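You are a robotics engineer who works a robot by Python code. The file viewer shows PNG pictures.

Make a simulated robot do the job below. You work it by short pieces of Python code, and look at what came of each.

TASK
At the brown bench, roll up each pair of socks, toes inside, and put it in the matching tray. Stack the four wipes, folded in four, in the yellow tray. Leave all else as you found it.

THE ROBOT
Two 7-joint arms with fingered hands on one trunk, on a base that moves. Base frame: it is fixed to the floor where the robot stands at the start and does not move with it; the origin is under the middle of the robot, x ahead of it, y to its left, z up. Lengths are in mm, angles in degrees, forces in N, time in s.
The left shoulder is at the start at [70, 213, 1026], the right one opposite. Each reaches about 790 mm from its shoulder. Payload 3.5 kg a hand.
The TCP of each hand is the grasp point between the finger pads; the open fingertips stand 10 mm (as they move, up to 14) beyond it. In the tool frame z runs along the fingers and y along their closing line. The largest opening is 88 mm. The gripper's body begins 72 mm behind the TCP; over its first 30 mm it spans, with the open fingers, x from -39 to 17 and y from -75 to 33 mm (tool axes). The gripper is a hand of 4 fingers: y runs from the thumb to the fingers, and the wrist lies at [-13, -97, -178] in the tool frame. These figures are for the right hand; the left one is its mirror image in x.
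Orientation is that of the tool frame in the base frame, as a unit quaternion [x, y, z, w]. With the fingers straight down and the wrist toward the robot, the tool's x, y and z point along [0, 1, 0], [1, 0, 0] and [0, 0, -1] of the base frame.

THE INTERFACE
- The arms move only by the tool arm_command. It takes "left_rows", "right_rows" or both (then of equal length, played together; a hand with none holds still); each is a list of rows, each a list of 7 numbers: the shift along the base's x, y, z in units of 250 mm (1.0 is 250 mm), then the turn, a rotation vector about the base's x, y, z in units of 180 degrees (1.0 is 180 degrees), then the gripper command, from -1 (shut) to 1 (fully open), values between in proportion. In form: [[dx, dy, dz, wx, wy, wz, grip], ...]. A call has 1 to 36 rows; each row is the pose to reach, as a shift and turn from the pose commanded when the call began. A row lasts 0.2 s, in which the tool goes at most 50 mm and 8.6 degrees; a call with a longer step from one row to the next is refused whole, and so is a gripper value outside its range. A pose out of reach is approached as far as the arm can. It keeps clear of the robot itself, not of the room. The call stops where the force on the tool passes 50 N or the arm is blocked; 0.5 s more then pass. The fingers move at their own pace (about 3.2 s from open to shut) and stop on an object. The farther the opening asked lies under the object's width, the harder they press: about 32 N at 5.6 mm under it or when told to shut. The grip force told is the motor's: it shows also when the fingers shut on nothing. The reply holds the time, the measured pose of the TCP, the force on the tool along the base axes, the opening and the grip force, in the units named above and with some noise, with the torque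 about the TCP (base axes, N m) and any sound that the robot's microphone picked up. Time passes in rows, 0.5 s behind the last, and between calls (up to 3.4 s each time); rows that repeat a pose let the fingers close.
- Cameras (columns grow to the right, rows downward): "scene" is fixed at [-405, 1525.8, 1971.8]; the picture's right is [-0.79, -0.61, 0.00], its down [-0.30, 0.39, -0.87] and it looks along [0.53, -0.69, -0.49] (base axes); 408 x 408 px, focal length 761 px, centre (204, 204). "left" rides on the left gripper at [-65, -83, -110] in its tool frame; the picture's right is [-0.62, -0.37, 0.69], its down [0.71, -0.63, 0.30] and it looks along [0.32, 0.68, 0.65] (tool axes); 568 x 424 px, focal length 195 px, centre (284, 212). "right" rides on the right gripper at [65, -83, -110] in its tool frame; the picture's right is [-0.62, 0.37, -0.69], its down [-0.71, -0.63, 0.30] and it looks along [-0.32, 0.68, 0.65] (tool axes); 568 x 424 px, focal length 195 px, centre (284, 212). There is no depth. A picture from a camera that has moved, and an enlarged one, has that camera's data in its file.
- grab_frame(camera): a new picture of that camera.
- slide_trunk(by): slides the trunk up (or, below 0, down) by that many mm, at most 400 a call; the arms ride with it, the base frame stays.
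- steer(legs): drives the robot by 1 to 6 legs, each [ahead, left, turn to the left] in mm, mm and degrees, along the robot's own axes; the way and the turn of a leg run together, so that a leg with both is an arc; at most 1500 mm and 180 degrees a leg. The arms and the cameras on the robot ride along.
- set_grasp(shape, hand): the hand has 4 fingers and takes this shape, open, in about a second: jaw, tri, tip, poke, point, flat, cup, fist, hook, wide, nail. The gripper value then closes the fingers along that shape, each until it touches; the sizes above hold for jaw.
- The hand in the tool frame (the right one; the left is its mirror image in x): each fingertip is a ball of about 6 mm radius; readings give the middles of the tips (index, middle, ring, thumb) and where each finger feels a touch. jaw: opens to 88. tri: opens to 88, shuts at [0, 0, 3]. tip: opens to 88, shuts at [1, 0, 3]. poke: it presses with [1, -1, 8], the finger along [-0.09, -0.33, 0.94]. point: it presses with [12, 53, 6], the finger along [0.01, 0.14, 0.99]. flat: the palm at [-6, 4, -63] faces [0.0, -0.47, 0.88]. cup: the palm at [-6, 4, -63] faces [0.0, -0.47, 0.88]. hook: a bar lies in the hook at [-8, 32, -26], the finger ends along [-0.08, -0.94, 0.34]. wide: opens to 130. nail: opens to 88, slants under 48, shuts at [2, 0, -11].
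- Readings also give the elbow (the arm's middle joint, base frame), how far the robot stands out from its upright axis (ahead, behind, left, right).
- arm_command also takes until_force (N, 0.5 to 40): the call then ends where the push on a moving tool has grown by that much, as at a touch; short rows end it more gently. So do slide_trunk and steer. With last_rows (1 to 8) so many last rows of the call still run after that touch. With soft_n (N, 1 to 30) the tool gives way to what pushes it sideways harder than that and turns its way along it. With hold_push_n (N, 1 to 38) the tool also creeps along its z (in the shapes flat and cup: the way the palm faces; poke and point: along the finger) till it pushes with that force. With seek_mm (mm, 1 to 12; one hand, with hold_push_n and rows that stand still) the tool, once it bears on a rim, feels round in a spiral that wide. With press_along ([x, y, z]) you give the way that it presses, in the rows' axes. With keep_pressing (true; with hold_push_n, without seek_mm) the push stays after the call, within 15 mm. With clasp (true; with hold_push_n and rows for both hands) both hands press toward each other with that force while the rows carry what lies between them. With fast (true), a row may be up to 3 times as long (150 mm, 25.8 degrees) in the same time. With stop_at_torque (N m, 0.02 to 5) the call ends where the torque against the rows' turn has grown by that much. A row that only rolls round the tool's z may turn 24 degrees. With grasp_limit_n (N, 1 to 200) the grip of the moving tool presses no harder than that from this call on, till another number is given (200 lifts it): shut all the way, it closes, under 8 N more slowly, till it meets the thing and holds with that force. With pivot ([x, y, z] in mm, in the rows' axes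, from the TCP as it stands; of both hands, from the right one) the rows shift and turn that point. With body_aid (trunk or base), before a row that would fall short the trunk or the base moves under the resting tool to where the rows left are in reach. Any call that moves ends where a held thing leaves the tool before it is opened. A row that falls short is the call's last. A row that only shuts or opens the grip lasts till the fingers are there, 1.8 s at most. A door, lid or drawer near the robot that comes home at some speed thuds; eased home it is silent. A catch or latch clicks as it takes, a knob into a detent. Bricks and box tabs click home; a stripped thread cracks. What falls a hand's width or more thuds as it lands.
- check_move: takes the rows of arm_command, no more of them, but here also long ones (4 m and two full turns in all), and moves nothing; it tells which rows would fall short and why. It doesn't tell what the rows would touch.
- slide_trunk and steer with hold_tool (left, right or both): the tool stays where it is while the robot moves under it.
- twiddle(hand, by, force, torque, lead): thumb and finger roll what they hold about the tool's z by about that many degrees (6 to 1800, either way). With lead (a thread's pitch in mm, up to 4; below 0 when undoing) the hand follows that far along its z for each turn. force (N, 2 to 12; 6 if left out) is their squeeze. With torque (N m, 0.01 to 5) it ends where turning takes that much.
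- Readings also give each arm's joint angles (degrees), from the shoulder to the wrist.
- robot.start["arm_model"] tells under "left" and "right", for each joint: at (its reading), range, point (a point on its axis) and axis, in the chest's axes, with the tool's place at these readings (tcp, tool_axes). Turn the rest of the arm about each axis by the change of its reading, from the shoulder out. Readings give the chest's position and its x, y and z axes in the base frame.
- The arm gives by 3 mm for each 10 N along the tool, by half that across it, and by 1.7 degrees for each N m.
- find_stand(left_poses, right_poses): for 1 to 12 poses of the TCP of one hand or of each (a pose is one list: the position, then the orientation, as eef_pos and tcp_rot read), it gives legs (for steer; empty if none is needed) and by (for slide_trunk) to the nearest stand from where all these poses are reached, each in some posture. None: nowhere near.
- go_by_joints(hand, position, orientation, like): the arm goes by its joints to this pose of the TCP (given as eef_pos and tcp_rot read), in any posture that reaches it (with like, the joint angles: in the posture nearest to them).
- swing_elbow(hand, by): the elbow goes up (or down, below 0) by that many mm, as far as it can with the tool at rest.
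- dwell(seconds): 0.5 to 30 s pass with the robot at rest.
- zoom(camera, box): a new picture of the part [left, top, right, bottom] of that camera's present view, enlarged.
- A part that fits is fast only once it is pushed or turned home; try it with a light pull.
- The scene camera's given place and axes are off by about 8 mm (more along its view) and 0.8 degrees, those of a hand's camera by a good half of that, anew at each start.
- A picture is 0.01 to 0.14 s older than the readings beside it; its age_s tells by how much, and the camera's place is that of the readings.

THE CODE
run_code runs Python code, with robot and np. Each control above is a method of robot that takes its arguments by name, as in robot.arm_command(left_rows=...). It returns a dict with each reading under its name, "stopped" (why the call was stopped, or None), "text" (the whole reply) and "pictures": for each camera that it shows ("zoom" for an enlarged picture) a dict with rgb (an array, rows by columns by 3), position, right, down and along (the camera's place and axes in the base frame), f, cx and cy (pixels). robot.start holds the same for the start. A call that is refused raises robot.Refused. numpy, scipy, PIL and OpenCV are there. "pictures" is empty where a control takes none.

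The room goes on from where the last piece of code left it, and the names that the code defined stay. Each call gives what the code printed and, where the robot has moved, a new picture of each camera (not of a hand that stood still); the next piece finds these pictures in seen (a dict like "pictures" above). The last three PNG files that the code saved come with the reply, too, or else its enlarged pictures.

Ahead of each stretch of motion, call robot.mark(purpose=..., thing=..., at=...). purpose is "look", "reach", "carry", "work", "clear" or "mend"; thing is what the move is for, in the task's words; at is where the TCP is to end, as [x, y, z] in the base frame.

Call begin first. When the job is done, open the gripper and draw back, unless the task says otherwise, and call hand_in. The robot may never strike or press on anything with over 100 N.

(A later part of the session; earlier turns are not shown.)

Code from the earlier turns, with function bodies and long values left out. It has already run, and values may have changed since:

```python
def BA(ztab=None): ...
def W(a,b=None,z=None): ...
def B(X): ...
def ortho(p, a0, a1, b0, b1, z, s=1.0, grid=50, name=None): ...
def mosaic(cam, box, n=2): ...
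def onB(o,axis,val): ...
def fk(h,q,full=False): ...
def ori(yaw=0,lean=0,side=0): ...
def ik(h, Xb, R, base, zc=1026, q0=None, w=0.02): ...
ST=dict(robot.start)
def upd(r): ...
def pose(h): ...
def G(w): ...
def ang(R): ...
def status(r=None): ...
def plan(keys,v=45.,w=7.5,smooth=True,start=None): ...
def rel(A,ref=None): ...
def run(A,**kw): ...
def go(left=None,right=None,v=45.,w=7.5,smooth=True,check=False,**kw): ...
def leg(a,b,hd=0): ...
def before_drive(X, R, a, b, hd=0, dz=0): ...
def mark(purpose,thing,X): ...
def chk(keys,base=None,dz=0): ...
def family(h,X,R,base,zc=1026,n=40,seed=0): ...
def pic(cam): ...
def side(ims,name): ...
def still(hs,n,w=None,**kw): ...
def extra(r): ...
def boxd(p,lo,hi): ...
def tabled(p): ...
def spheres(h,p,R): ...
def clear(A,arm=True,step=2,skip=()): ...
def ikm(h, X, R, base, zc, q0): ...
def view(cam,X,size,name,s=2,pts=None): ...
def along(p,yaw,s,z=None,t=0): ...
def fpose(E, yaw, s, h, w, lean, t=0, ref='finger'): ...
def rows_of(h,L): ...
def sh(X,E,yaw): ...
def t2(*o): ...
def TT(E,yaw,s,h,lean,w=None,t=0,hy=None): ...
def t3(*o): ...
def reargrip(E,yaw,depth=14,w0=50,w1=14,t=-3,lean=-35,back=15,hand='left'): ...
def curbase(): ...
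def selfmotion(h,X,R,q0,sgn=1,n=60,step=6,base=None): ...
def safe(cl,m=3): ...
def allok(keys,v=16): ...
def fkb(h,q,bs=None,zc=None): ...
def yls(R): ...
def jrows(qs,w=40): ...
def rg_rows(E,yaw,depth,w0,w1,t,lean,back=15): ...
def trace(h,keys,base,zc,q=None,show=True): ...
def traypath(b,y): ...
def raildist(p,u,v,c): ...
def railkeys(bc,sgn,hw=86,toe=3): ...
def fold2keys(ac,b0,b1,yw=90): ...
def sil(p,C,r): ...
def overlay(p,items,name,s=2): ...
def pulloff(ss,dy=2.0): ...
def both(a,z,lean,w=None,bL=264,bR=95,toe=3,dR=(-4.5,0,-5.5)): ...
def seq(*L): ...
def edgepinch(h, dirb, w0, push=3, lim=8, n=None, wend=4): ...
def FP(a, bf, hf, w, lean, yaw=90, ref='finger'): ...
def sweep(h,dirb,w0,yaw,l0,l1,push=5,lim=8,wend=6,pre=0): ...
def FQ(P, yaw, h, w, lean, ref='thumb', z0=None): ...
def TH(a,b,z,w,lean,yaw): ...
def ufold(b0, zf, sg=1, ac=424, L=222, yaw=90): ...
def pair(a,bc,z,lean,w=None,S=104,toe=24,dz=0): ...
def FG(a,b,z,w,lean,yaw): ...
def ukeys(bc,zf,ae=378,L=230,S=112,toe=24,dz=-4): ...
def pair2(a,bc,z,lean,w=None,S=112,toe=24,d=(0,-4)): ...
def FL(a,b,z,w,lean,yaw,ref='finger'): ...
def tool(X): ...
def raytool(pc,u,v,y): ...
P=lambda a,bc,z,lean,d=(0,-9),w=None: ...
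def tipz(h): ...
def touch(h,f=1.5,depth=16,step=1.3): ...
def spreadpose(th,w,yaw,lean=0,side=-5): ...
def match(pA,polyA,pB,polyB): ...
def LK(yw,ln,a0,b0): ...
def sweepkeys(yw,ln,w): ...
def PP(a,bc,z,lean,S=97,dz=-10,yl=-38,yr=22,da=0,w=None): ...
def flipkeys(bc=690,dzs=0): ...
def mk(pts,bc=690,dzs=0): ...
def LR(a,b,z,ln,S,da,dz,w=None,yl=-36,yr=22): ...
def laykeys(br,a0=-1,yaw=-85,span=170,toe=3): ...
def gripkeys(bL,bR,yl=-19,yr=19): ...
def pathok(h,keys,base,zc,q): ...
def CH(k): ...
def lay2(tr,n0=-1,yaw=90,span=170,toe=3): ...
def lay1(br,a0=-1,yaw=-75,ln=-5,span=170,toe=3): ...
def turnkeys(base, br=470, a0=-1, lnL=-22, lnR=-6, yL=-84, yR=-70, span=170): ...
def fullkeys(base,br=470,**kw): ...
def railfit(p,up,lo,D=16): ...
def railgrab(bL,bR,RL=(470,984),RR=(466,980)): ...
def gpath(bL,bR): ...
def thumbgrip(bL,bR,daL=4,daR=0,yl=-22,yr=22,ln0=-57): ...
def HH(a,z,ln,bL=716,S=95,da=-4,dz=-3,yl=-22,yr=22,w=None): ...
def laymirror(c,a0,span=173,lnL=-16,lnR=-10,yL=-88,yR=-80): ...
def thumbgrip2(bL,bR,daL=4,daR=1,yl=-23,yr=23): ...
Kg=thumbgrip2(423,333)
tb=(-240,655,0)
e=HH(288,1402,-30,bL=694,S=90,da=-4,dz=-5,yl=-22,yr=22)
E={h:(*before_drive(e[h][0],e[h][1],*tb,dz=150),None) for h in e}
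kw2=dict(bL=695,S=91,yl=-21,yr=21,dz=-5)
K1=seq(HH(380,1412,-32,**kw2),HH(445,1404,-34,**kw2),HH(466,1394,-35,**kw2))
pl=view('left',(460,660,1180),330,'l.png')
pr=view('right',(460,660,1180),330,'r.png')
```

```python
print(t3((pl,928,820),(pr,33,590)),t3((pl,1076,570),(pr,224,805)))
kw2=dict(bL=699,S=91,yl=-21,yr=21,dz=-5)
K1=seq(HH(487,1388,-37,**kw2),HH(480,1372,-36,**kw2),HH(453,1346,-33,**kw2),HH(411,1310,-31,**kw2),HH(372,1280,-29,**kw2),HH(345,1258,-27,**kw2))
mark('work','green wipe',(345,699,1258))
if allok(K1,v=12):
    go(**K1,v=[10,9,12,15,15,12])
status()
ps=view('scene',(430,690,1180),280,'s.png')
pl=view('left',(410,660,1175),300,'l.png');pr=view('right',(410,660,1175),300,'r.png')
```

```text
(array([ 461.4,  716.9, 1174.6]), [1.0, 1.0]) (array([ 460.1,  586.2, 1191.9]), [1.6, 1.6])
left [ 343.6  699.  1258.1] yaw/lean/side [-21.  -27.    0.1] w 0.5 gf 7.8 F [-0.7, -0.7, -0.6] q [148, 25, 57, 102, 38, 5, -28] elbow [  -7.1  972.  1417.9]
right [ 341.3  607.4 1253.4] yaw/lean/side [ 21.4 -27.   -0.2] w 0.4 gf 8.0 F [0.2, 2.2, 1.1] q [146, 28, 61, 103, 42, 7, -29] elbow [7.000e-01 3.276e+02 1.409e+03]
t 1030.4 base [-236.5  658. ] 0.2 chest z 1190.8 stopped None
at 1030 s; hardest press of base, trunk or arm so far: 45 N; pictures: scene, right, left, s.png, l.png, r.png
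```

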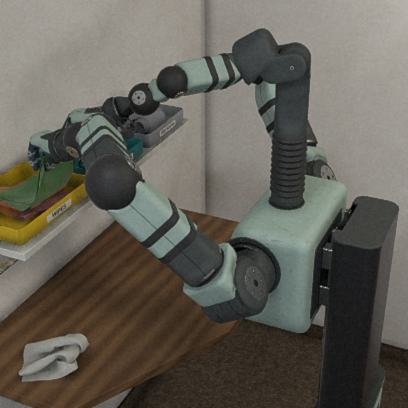

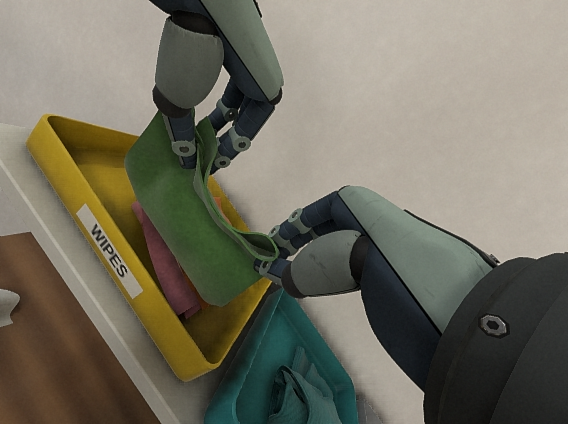

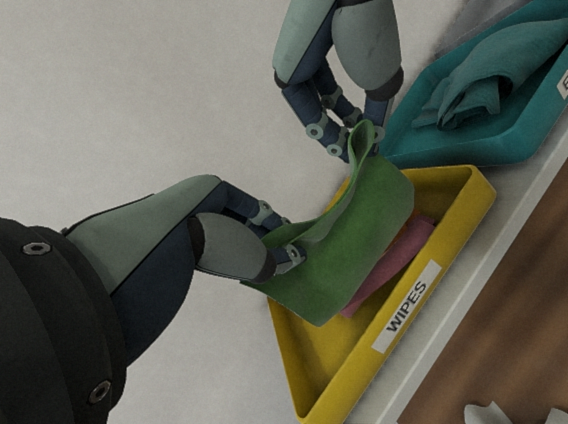

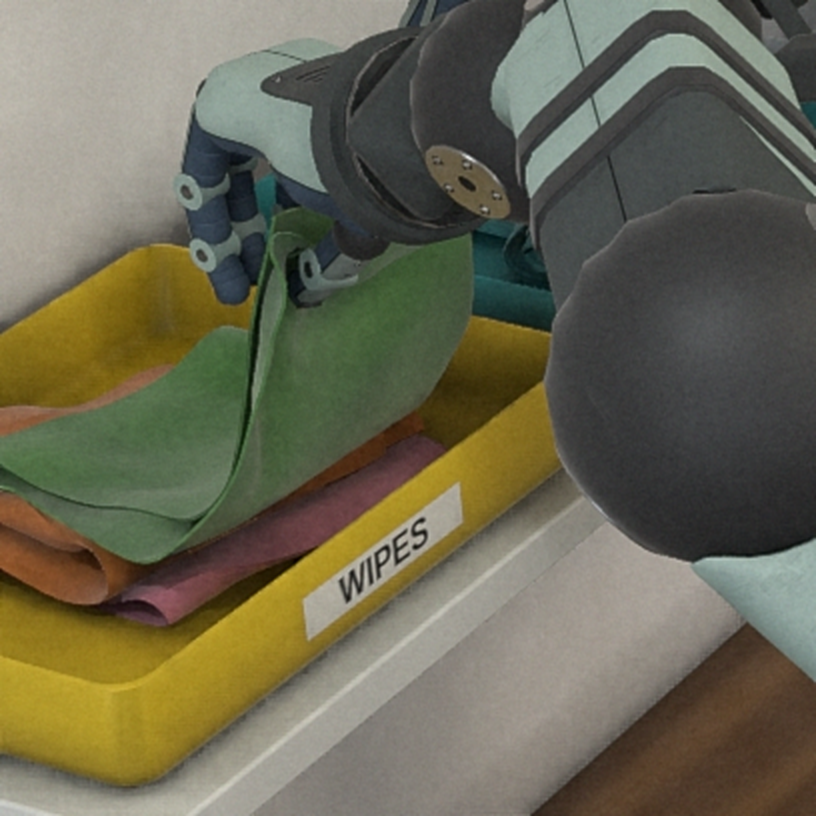

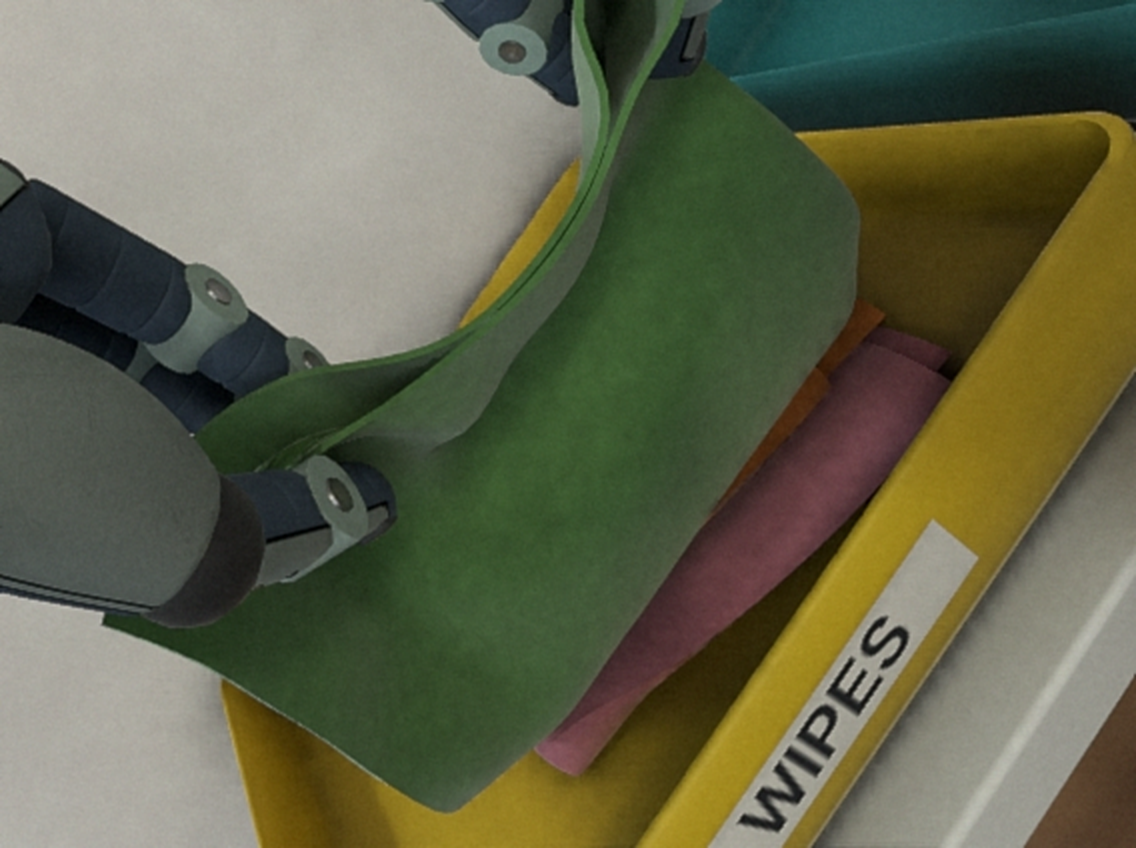

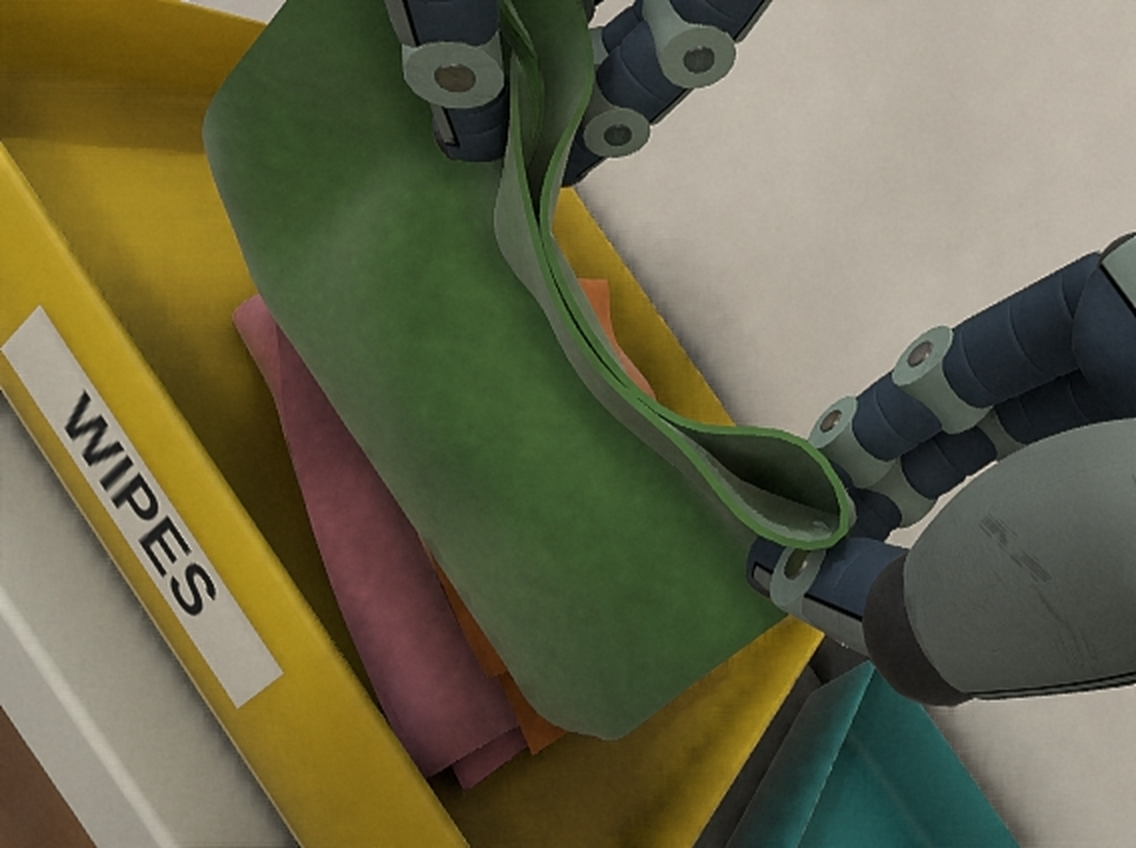

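```python
for uv in [(0,435),(90,408),(170,370),(220,327),(0,465)]: print(uv,onB((ps,uv[0]/2,uv[1]/2),2,1162),onB((ps,uv[0]/2,uv[1]/2),2,1170))
for uv in [(20,405),(165,365)]: print('orange',uv,onB((ps,uv[0]/2,uv[1]/2),2,1157))
print(t3((pl,450,812),(pr,204,125)),t3((pl,858,215),(pr,612,738)))
print(onB((pr,607/2,280/2),2,1160))
```

```text
(0, 435) [ 481.8  697.3 1162. ] [ 471.4  708.7 1170. ]
(90, 408) [ 465.6  667.9 1162. ] [ 455.4  679.7 1170. ]
(170, 370) [ 457.5  632.5 1162. ] [ 447.4  644.6 1170. ]
(220, 327) [ 461.5  597.4 1162. ] [ 451.3  609.9 1170. ]
(0, 465) [ 468.   714.8 1162. ] [ 457.7  726.1 1170. ]
orange (20, 405) [ 496.   669.1 1157. ]
orange (165, 365) [ 467.9  622.6 1157. ]
(array([ 345.3,  743.5, 1192.4]), [1.0, 1.0]) (array([ 352.8,  592.6, 1183.8]), [1.8, 1.8])
[ 503.8  714.  1160. ]
at 1030 s; hardest press of base, trunk or arm so far: 45 N; pictures: none, as the robot has not moved
```

```python
kw2=dict(bL=699,S=91,yl=-21,yr=21,dz=-5)
K1=seq(HH(344,1241,-23,**kw2),HH(358,1222,-17,**kw2),HH(385,1204,-11,**kw2),HH(415,1191,-6,**kw2),HH(441,1182,-2,**kw2))
mark('work','green wipe',(441,699,1182))
if allok(K1,v=11):
    go(**K1,v=11)
status();print(tipz('left').round(0),tipz('right').round(0))
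ps=view('scene',(430,690,1180),280,'s.png')
pl=view('left',(410,660,1170),300,'l.png');pr=view('right',(410,660,1170),300,'r.png')
```

```text
left [ 442.4  699.1 1181. ] yaw/lean/side [-21.3  -2.1  -0.2] w 0.5 gf 8.6 F [-0.5, -1.1, -0.4] q [128, -1, 44, 46, 39, -37, -42] elbow [  78.5  843.8 1356.1]
right [ 438.1  608.1 1176. ] yaw/lean/side [20.9 -2.1 -0.3] w 0.4 gf 7.8 F [0.0, 0.8, 0.7] q [128, 2, 48, 50, 43, -33, -44] elbow [  79.3  456.1 1358.1]
t 1034.1 base [-236.5  658. ] 0.2 chest z 1190.7 stopped None
[[ 444.  693. 1178.]
 [ 451.  707. 1178.]
 [ 450.  721. 1181.]
 [ 434.  703. 1179.]] [[ 441.  614. 1173.]
 [ 444.  601. 1173.]
 [ 446.  586. 1177.]
 [ 431.  605. 1174.]]
at 1034 s; hardest press of base, trunk or arm so far: 45 N; pictures: scene, right, left, s.png, l.png, r.png
```

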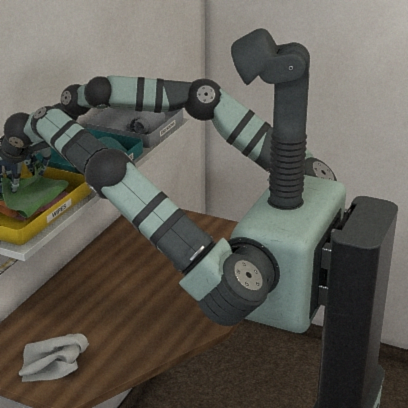

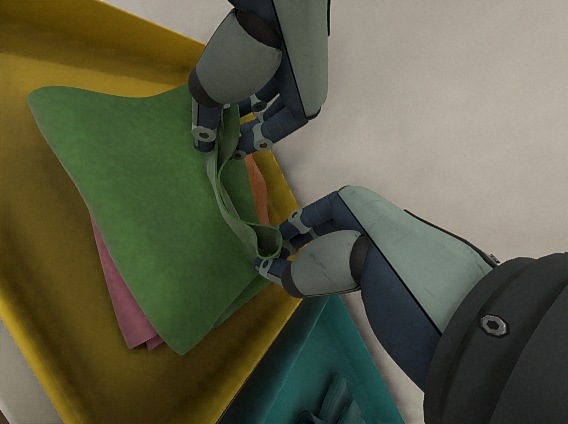

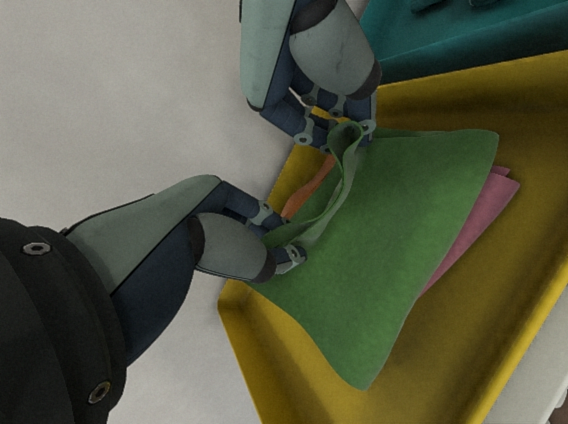

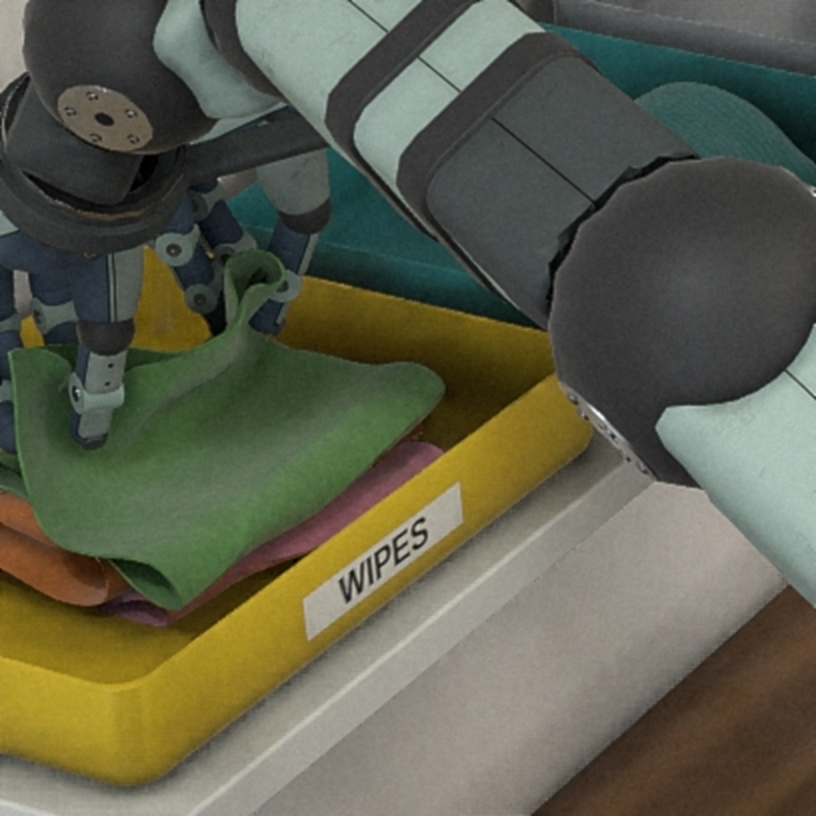

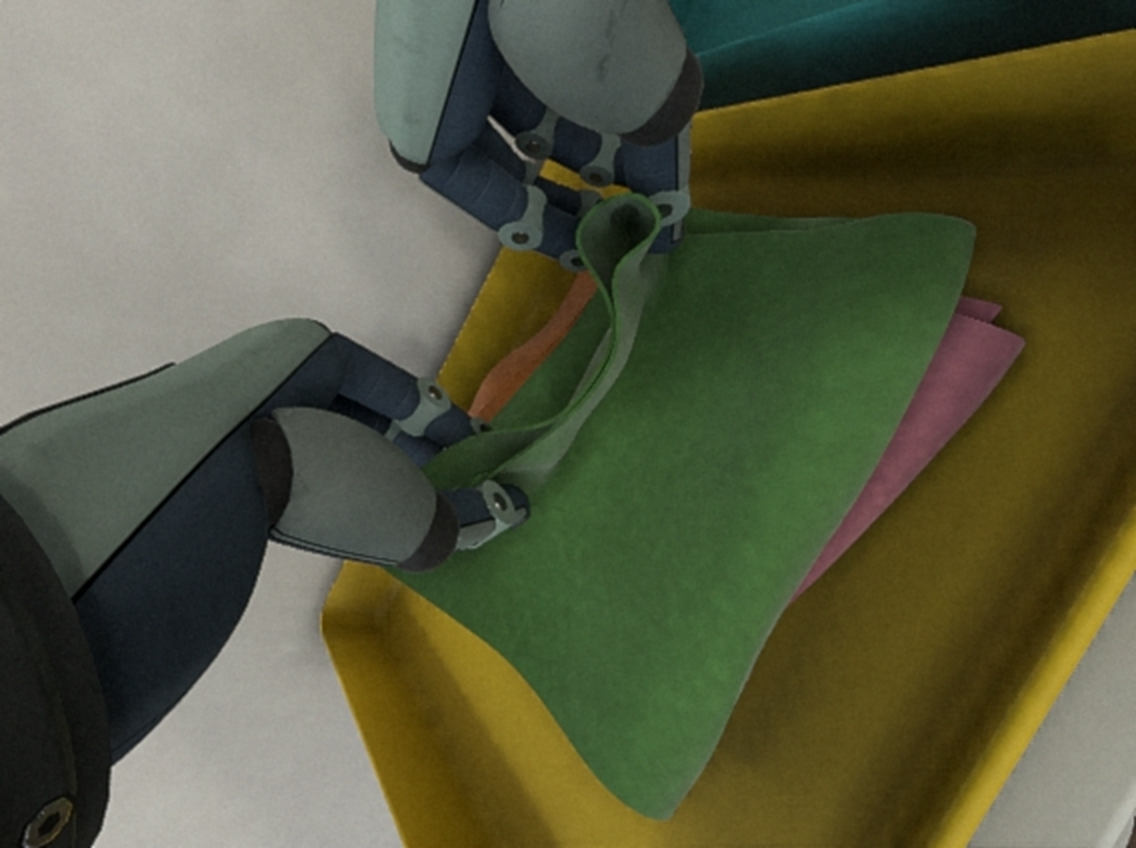

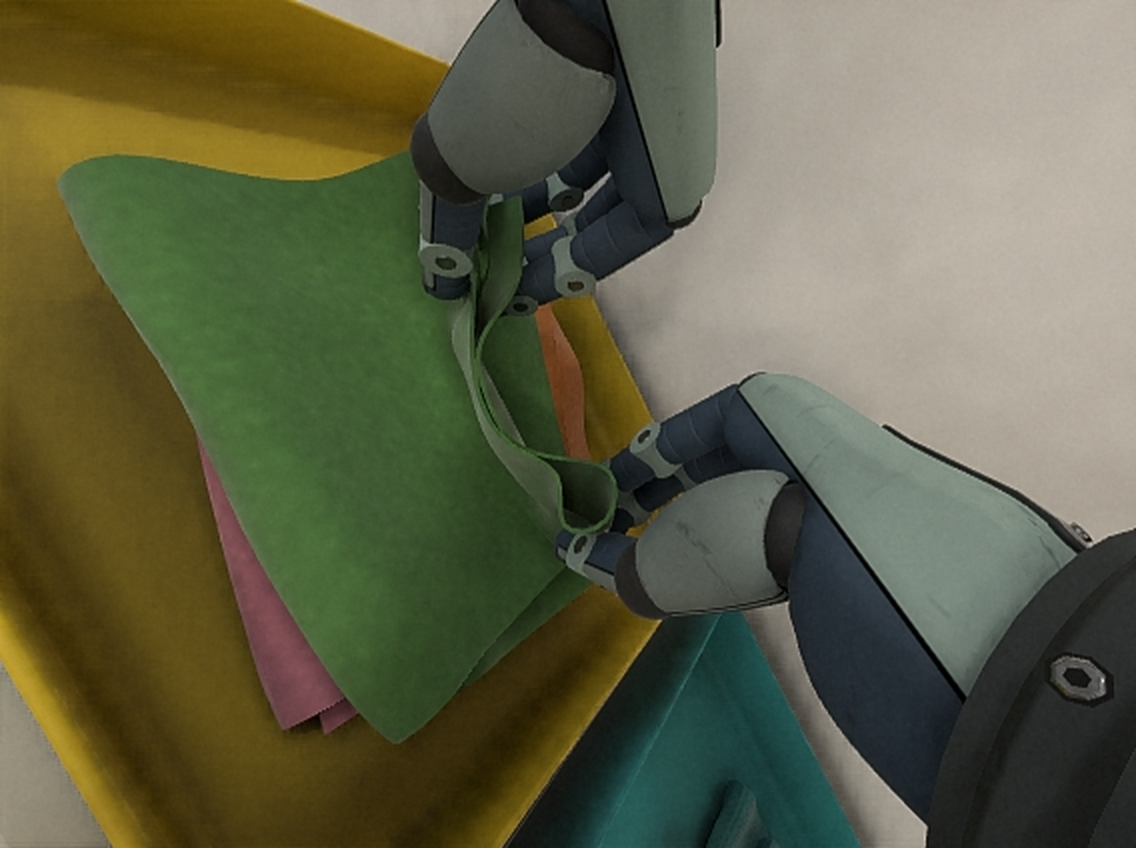

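```python
print([onB((pl,u/2,v/2),2,1163) for u,v in [(590,305),(530,375)]],[onB((pr,u/2,v/2),2,1163) for u,v in [(540,330),(560,440)]])
K1={'left':[TH(435,703,1177,15,-6,-21),TH(449,705,1174,21,-14,-21),TH(468,706,1173,21,-22,-21),TH(470,706,1186,21,-22,-21),TH(430,715,1212,40,-18,-22)],
    'right':[TH(432,607,1173,15,-6,21),TH(446,611,1170,21,-14,21),TH(465,613,1169,21,-22,21),TH(467,613,1182,21,-22,21),TH(424,604,1210,40,-18,20)]}
mark('clear','green wipe',K1['left'][-1][0])
if allok(K1,v=[3,5,7,8,12]):
    go(**K1,v=[3,5,7,8,12])
status()
ps=view('scene',(420,690,1170),260,'s.png')
pl=view('left',(420,660,1165),300,'l.png');pr=view('right',(420,660,1165),300,'r.png')
```

```text
[array([ 458.5,  626.3, 1163. ]), array([ 469.9,  659. , 1163. ])] [array([ 476. ,  683.6, 1163. ]), array([ 457.2,  639.3, 1163. ])]
left [ 451.4  706.7 1223.1] yaw/lean/side [-21.6 -18.   -0.1] w 38.5 gf 0.2 F [-0.3, -0.6, -0.3] q [133, 12, 52, 65, 33, -15, -41] elbow [  61.2  905.4 1376.9]
right [ 445.9  611.8 1221.7] yaw/lean/side [ 20.2 -18.1   0.2] w 37.8 gf 0.1 F [0.4, 1.7, 0.9] q [132, 12, 55, 67, 37, -12, -40] elbow [  63.1  404.3 1377. ]
t 1037.5 base [-236.5  658. ] 0.2 chest z 1190.9 stopped None
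at 1037 s; hardest press of base, trunk or arm so far: 45 N; pictures: scene, right, left, s.png, l.png, r.png
```

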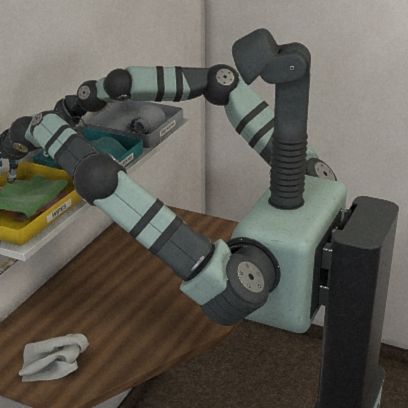

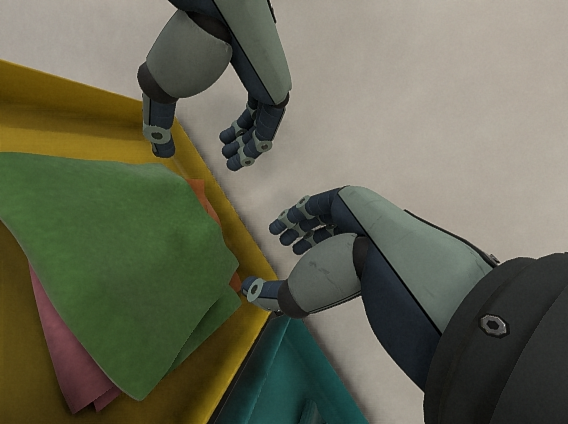

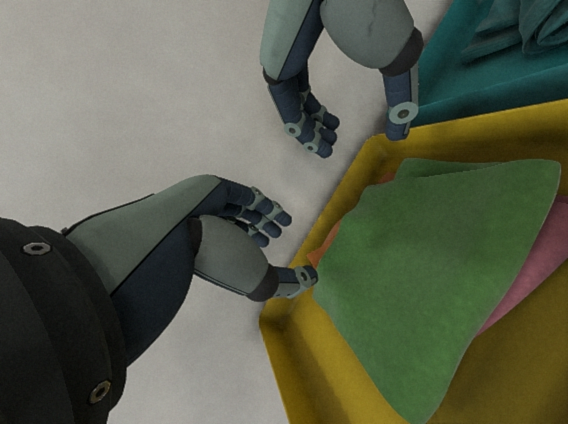

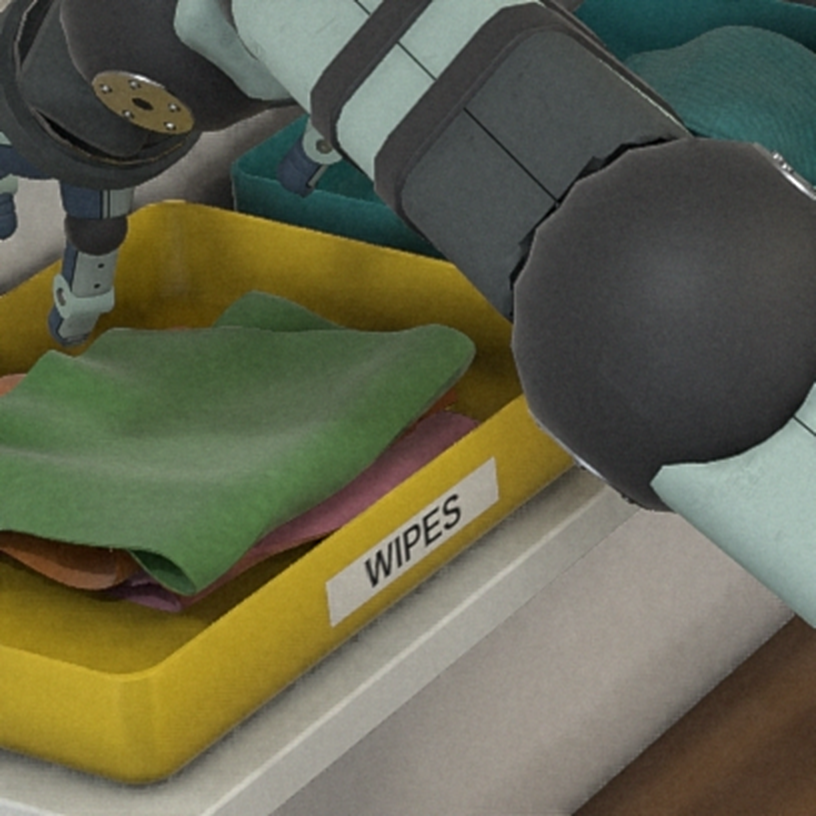

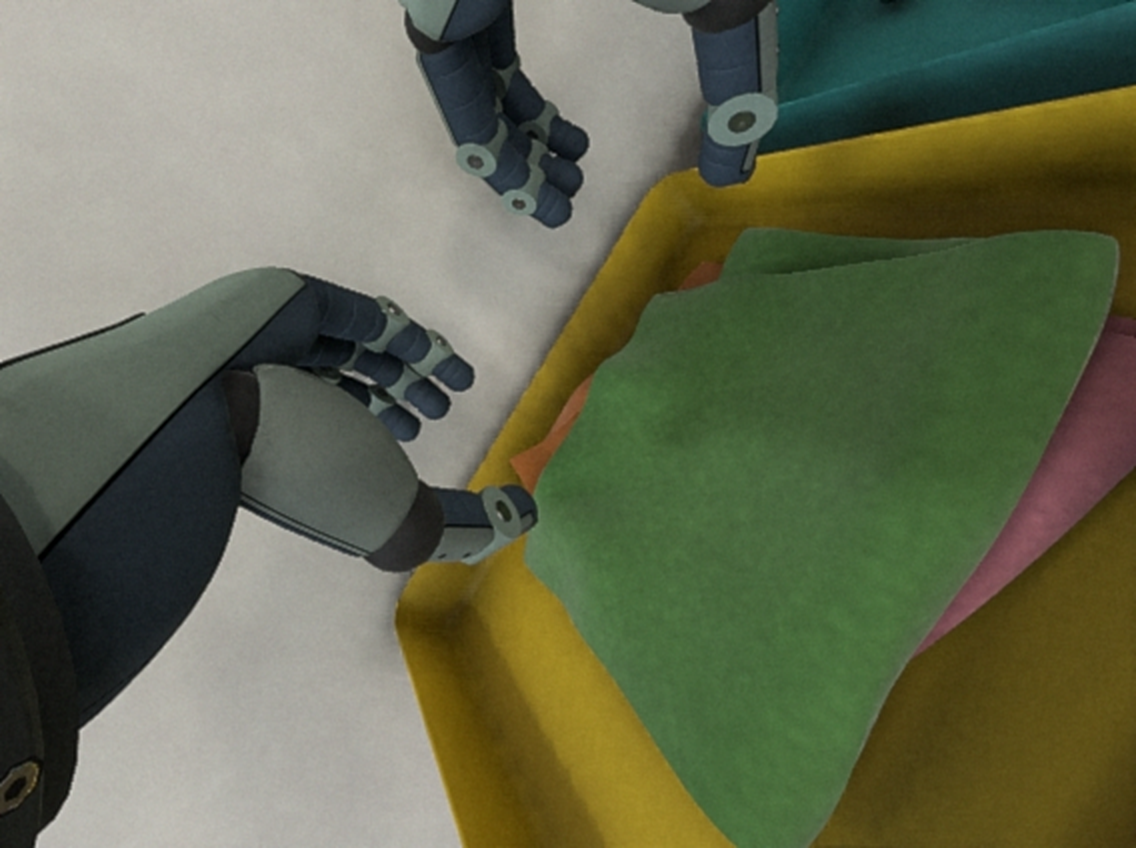

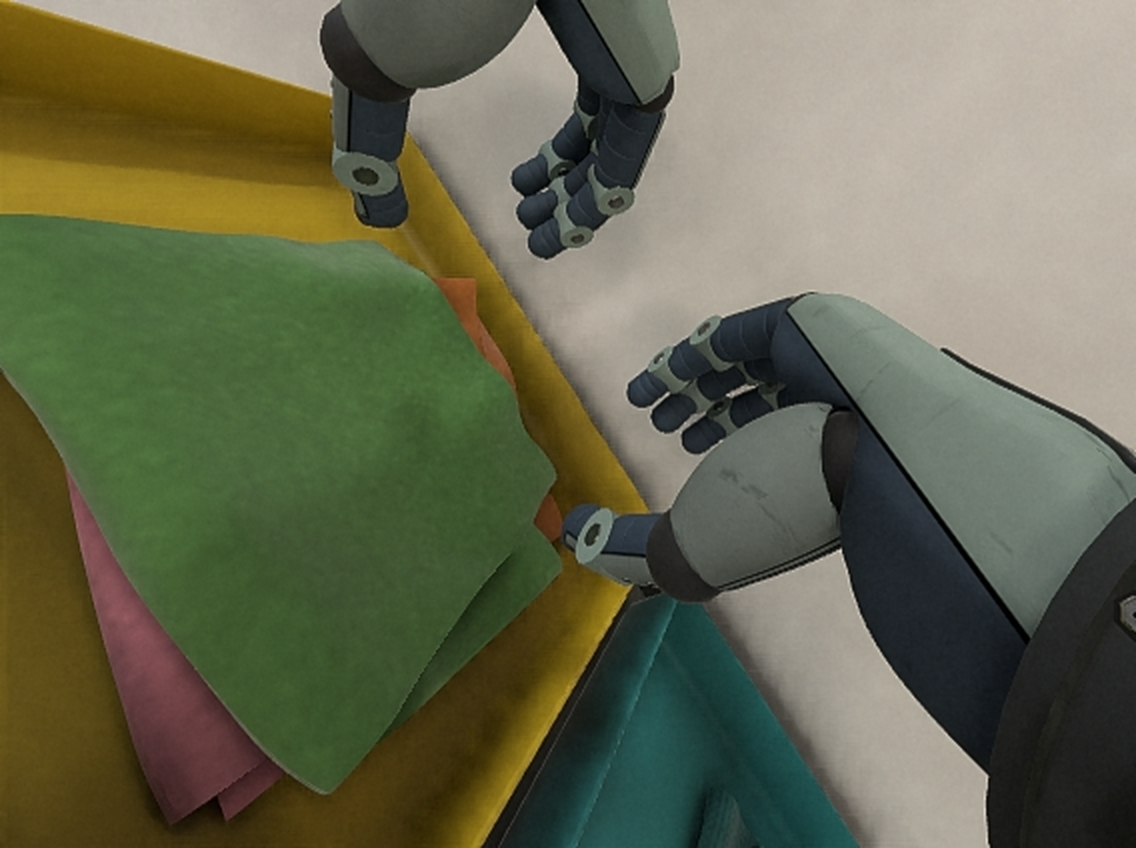

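```python
print('top ridge',t3((pl,654,296),(pr,556,477)),'bottom ridge',t3((pl,742,231),(pr,562,568)))
print('left back',t3((pl,528,560),(pr,380,243)),'foldR',t3((pl,1117,242),(pr,325,793)))
ortho(pic('left'),320,530,540,830,1165,s=3,name='l.png');ortho(pic('right'),320,530,540,830,1165,s=3,name='r.png')
z=view('scene',(430,700,1160),150,'s.png')
```

```text
top ridge (array([ 496.2,  611.3, 1148.7]), [2.3, 2.3]) bottom ridge (array([ 460.5,  583.5, 1159.2]), [2.4, 2.4])
left back (array([ 485.4,  747.2, 1143.7]), [0.2, 0.2]) foldR (array([ 367.1,  596.1, 1168.2]), [0.1, 0.1])
at 1037 s; hardest press of base, trunk or arm so far: 45 N; pictures: l.png, r.png, s.png
```

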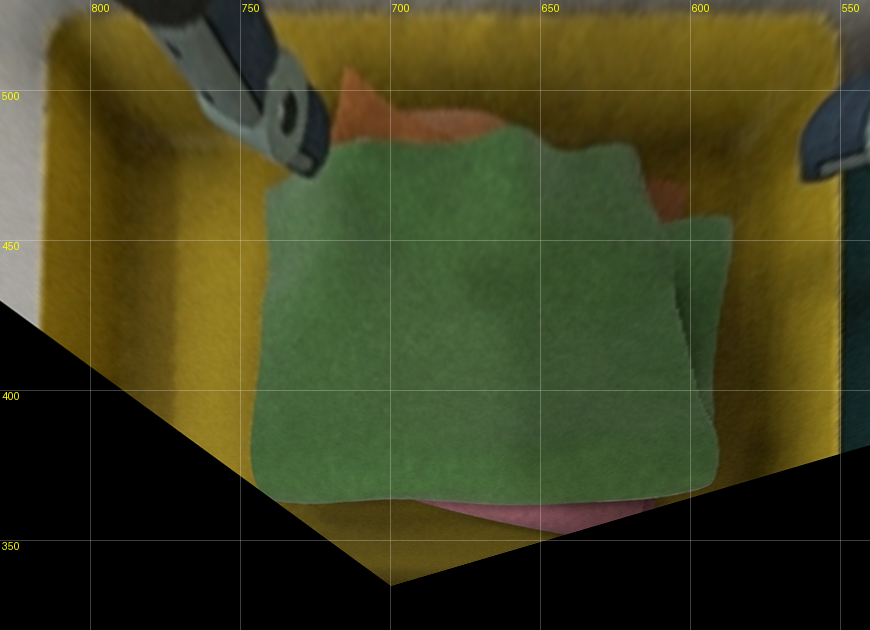

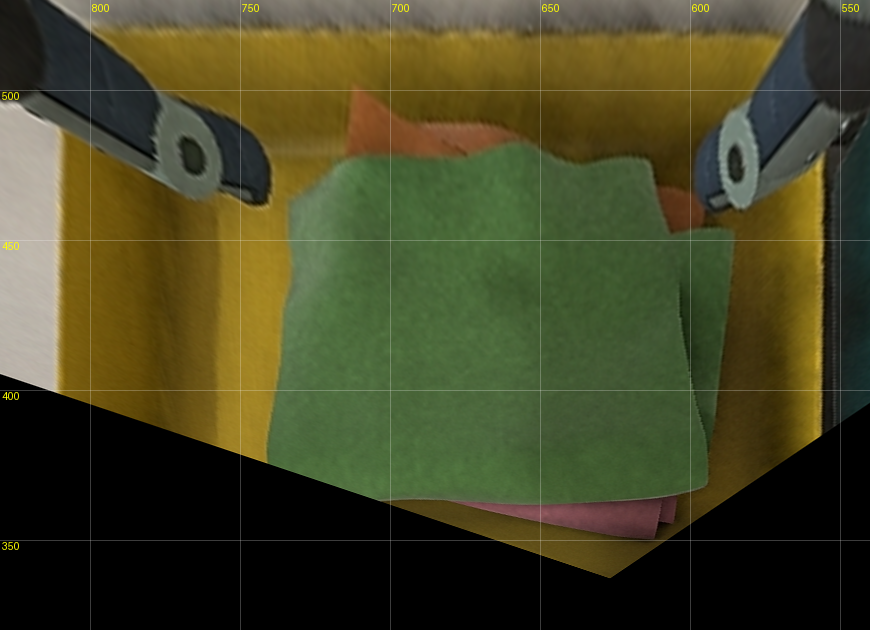

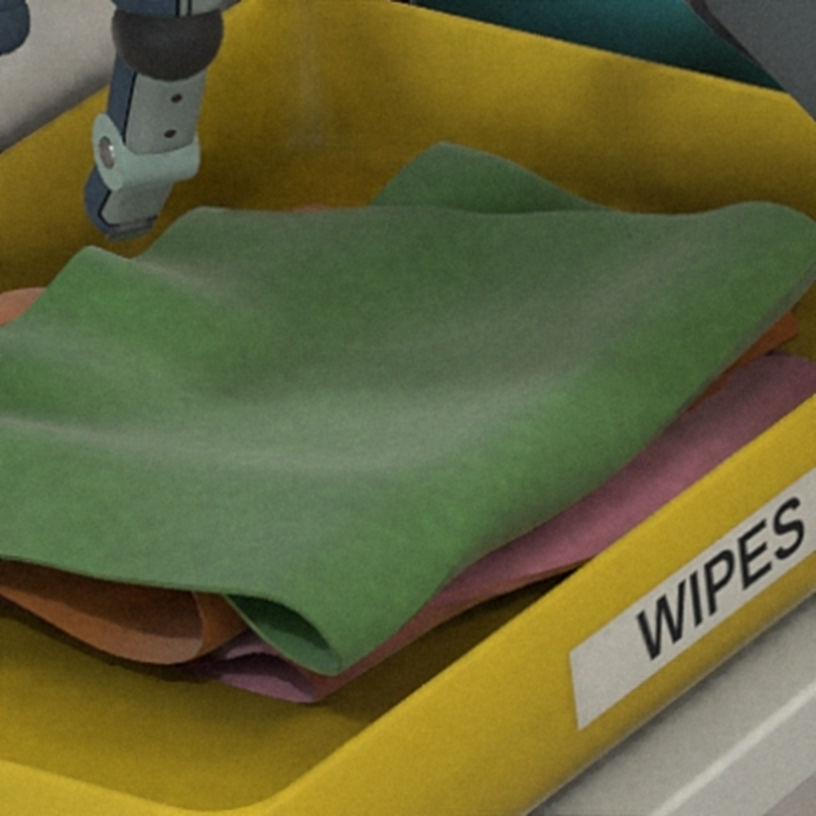

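```python
K1={'left':[((350,740,1235),ori(-14,-24),50),((270,790,1185),ori(-6,-25),56)],
    'right':[((345,596,1232),ori(14,-24),50),((265,600,1180),ori(10,-25),56)]}
mark('clear','green wipe',(270,790,1185))
if allok(K1,v=30):
    go(**K1,v=30)
    mark('reach','white wipe',(206,850,1023))
    upd(robot.steer(legs=[leg(-310,740,0)]))
    upd(robot.slide_trunk(by=float(1029-ST['chest position'][2])))
status()
ps=view('scene',(345,765,790),250,'s.png')
pl=view('left',(345,765,790),300,'l.png');pr=view('right',(345,765,790),300,'r.png')
```

```text
left [ 197.3  868.8 1025.4] yaw/lean/side [ -6.6 -24.9   0. ] w 54.7 gf 0.1 F [-0.4, -0.9, -0.8] q [156, 35, 52, 129, 53, 18, -7] elbow [-117.9 1098.7 1255.9]
right [ 191.6  680.6 1019.5] yaw/lean/side [  9.5 -24.5   0.1] w 56.2 gf 0.1 F [0.4, 2.0, 0.9] q [150, 23, 62, 125, 58, 18, 2] elbow [ -83.4  432.  1267. ]
t 1044.6 base [-306.8  738.5] -0.2 chest z 1029.5 stopped None
at 1045 s; hardest press of base, trunk or arm so far: 45 N; pictures: scene, right, left, s.png, l.png, r.png
```

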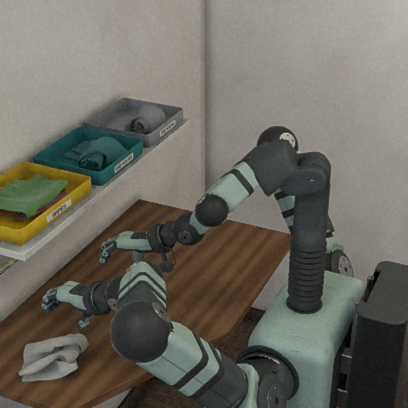

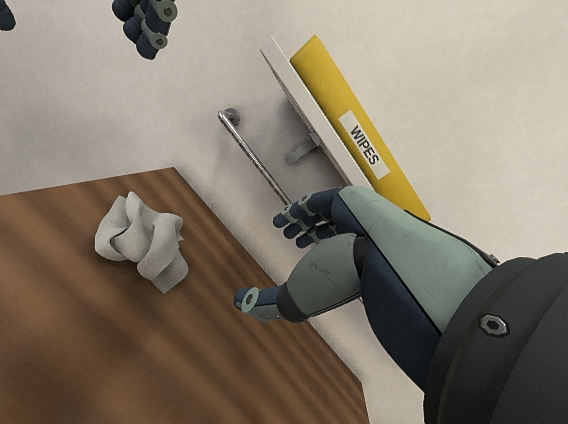

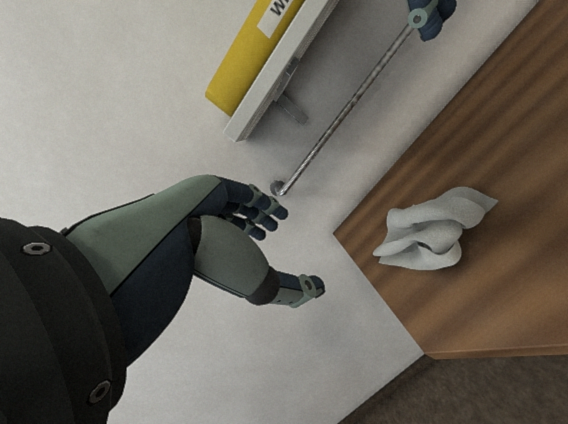

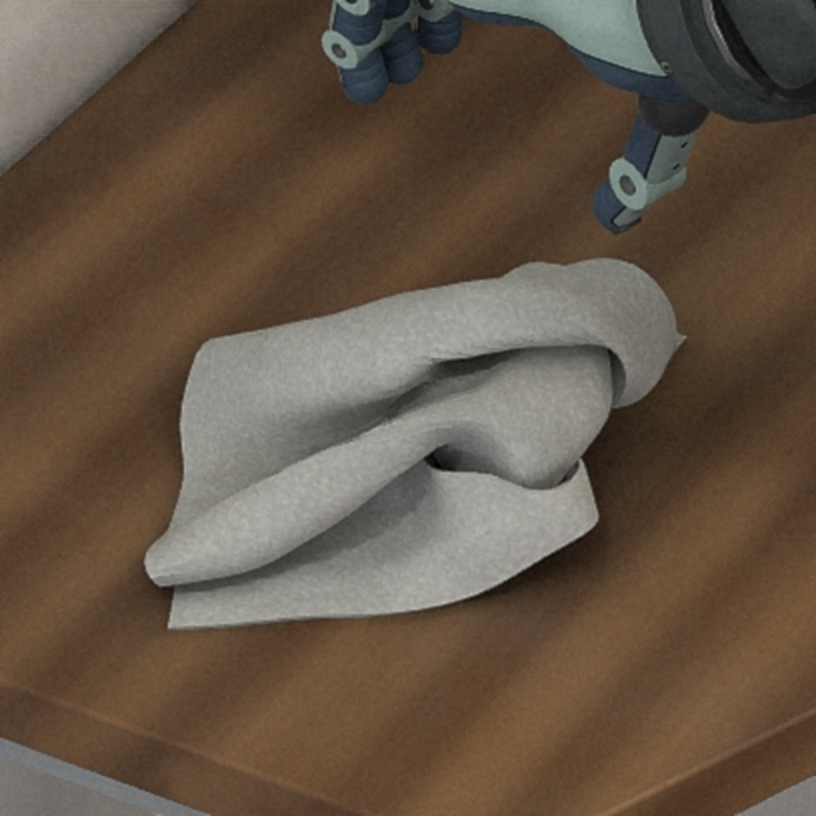

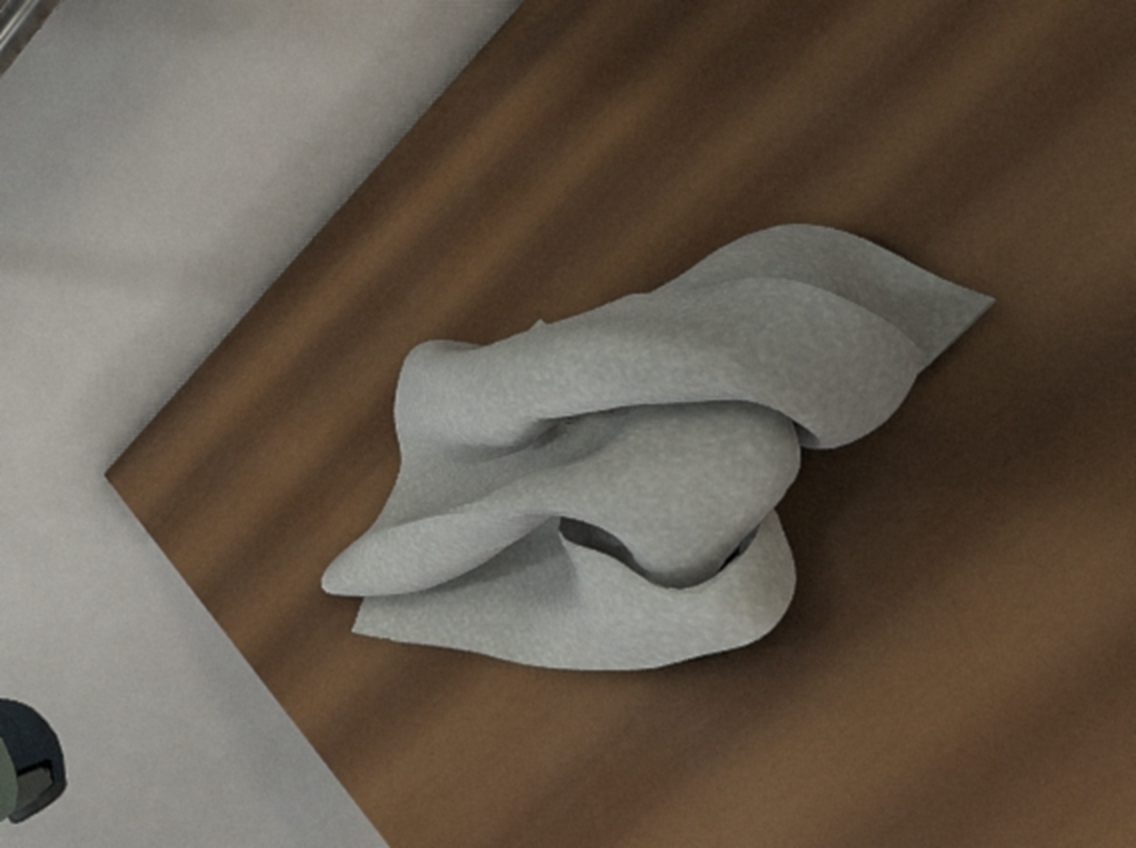

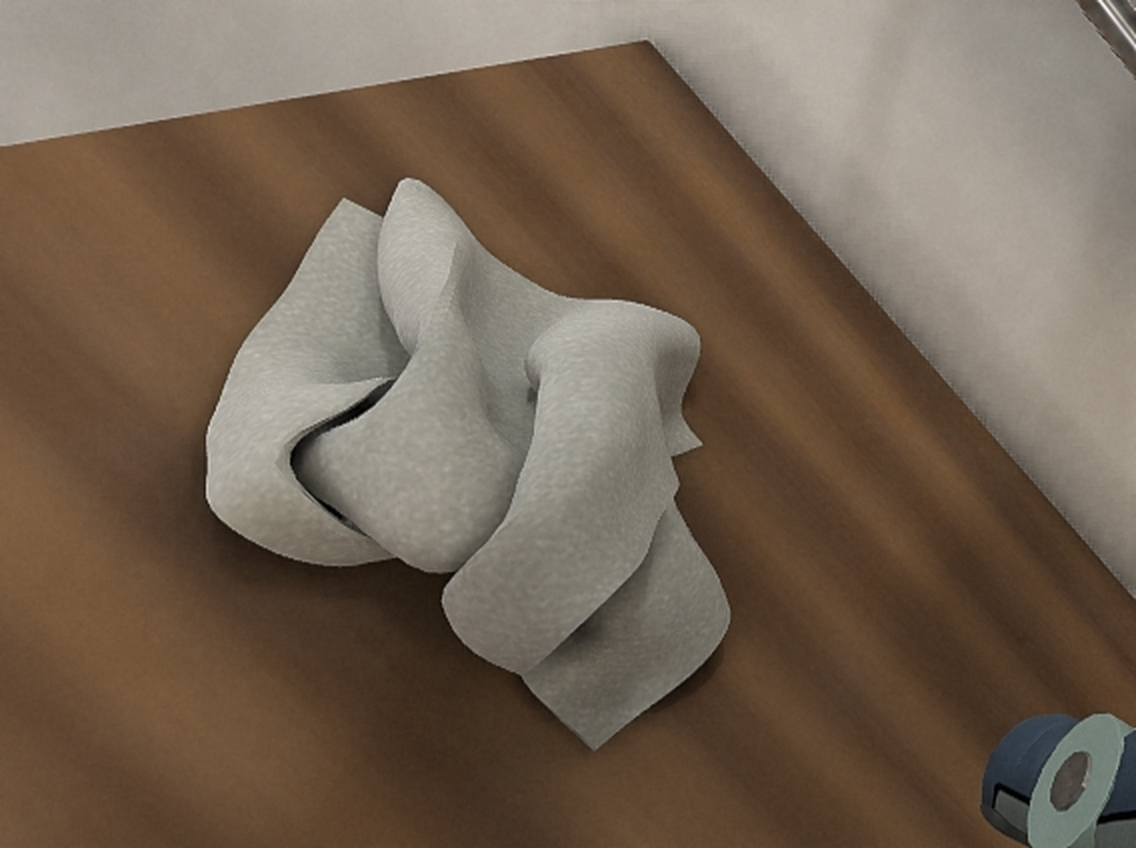

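```python
for n,l_,r_,s_ in [('C1',(352,631),(345,198),(168,629)),('C2',(996,299),(595,750),(686,337)),('C3',(542,320),(704,445),None),('R1end',(323,583),(407,179),(147,565)),('R2end',(420,343),(697,335),(203,345))]:
    o=[(pl,*l_),(pr,*r_)]
    print(n,t3(*o),t3(*o,(ps,*s_)) if s_ else '')
for uv in [(105,475),(385,845)]: print('L end',onB((pl,uv[0]/2,uv[1]/2),2,780))
for uv in [(650,40),(0,147)]: print('R end',onB((pr,uv[0]/2,uv[1]/2),2,780))
print(onB((pl,352/2,631/2),2,783),onB((pl,996/2,299/2),2,783))
ortho(pl,220,470,630,920,785,s=3,name='l.png');ortho(pr,220,470,630,920,785,s=3,name='r.png');ortho(ps,220,470,630,920,785,s=3,name='s.png')
```

```text
C1 (array([357.1, 863. , 776.8]), [1.9, 1.9]) (array([354.3, 862. , 780.1]), [1.9, 2.1, 0.3])
C2 (array([282. , 687. , 787.8]), [1.7, 1.7]) (array([286.9, 685.3, 780.9]), [2.0, 2.0, 0.7])
C3 (array([389.1, 736.2, 783.3]), [1.9, 1.9]) 
R1end (array([362.7, 856. , 795.4]), [2.5, 2.5]) (array([363.3, 856. , 795.6]), [1.9, 3.2, 1.3])
R2end (array([399.1, 768.1, 805.8]), [2.6, 2.6]) (array([408.5, 768.1, 797.8]), [3.0, 2.9, 0.5])
L end [534.8 899.  780. ]
L end [292.2 900.8 780. ]
R end [529.  896.9 780. ]
R end [288.5 896.6 780. ]
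[354.1 862.4 783. ] [287.4 684.4 783. ]
at 1045 s; hardest press of base, trunk or arm so far: 45 N; pictures: l.png, r.png, s.png
```

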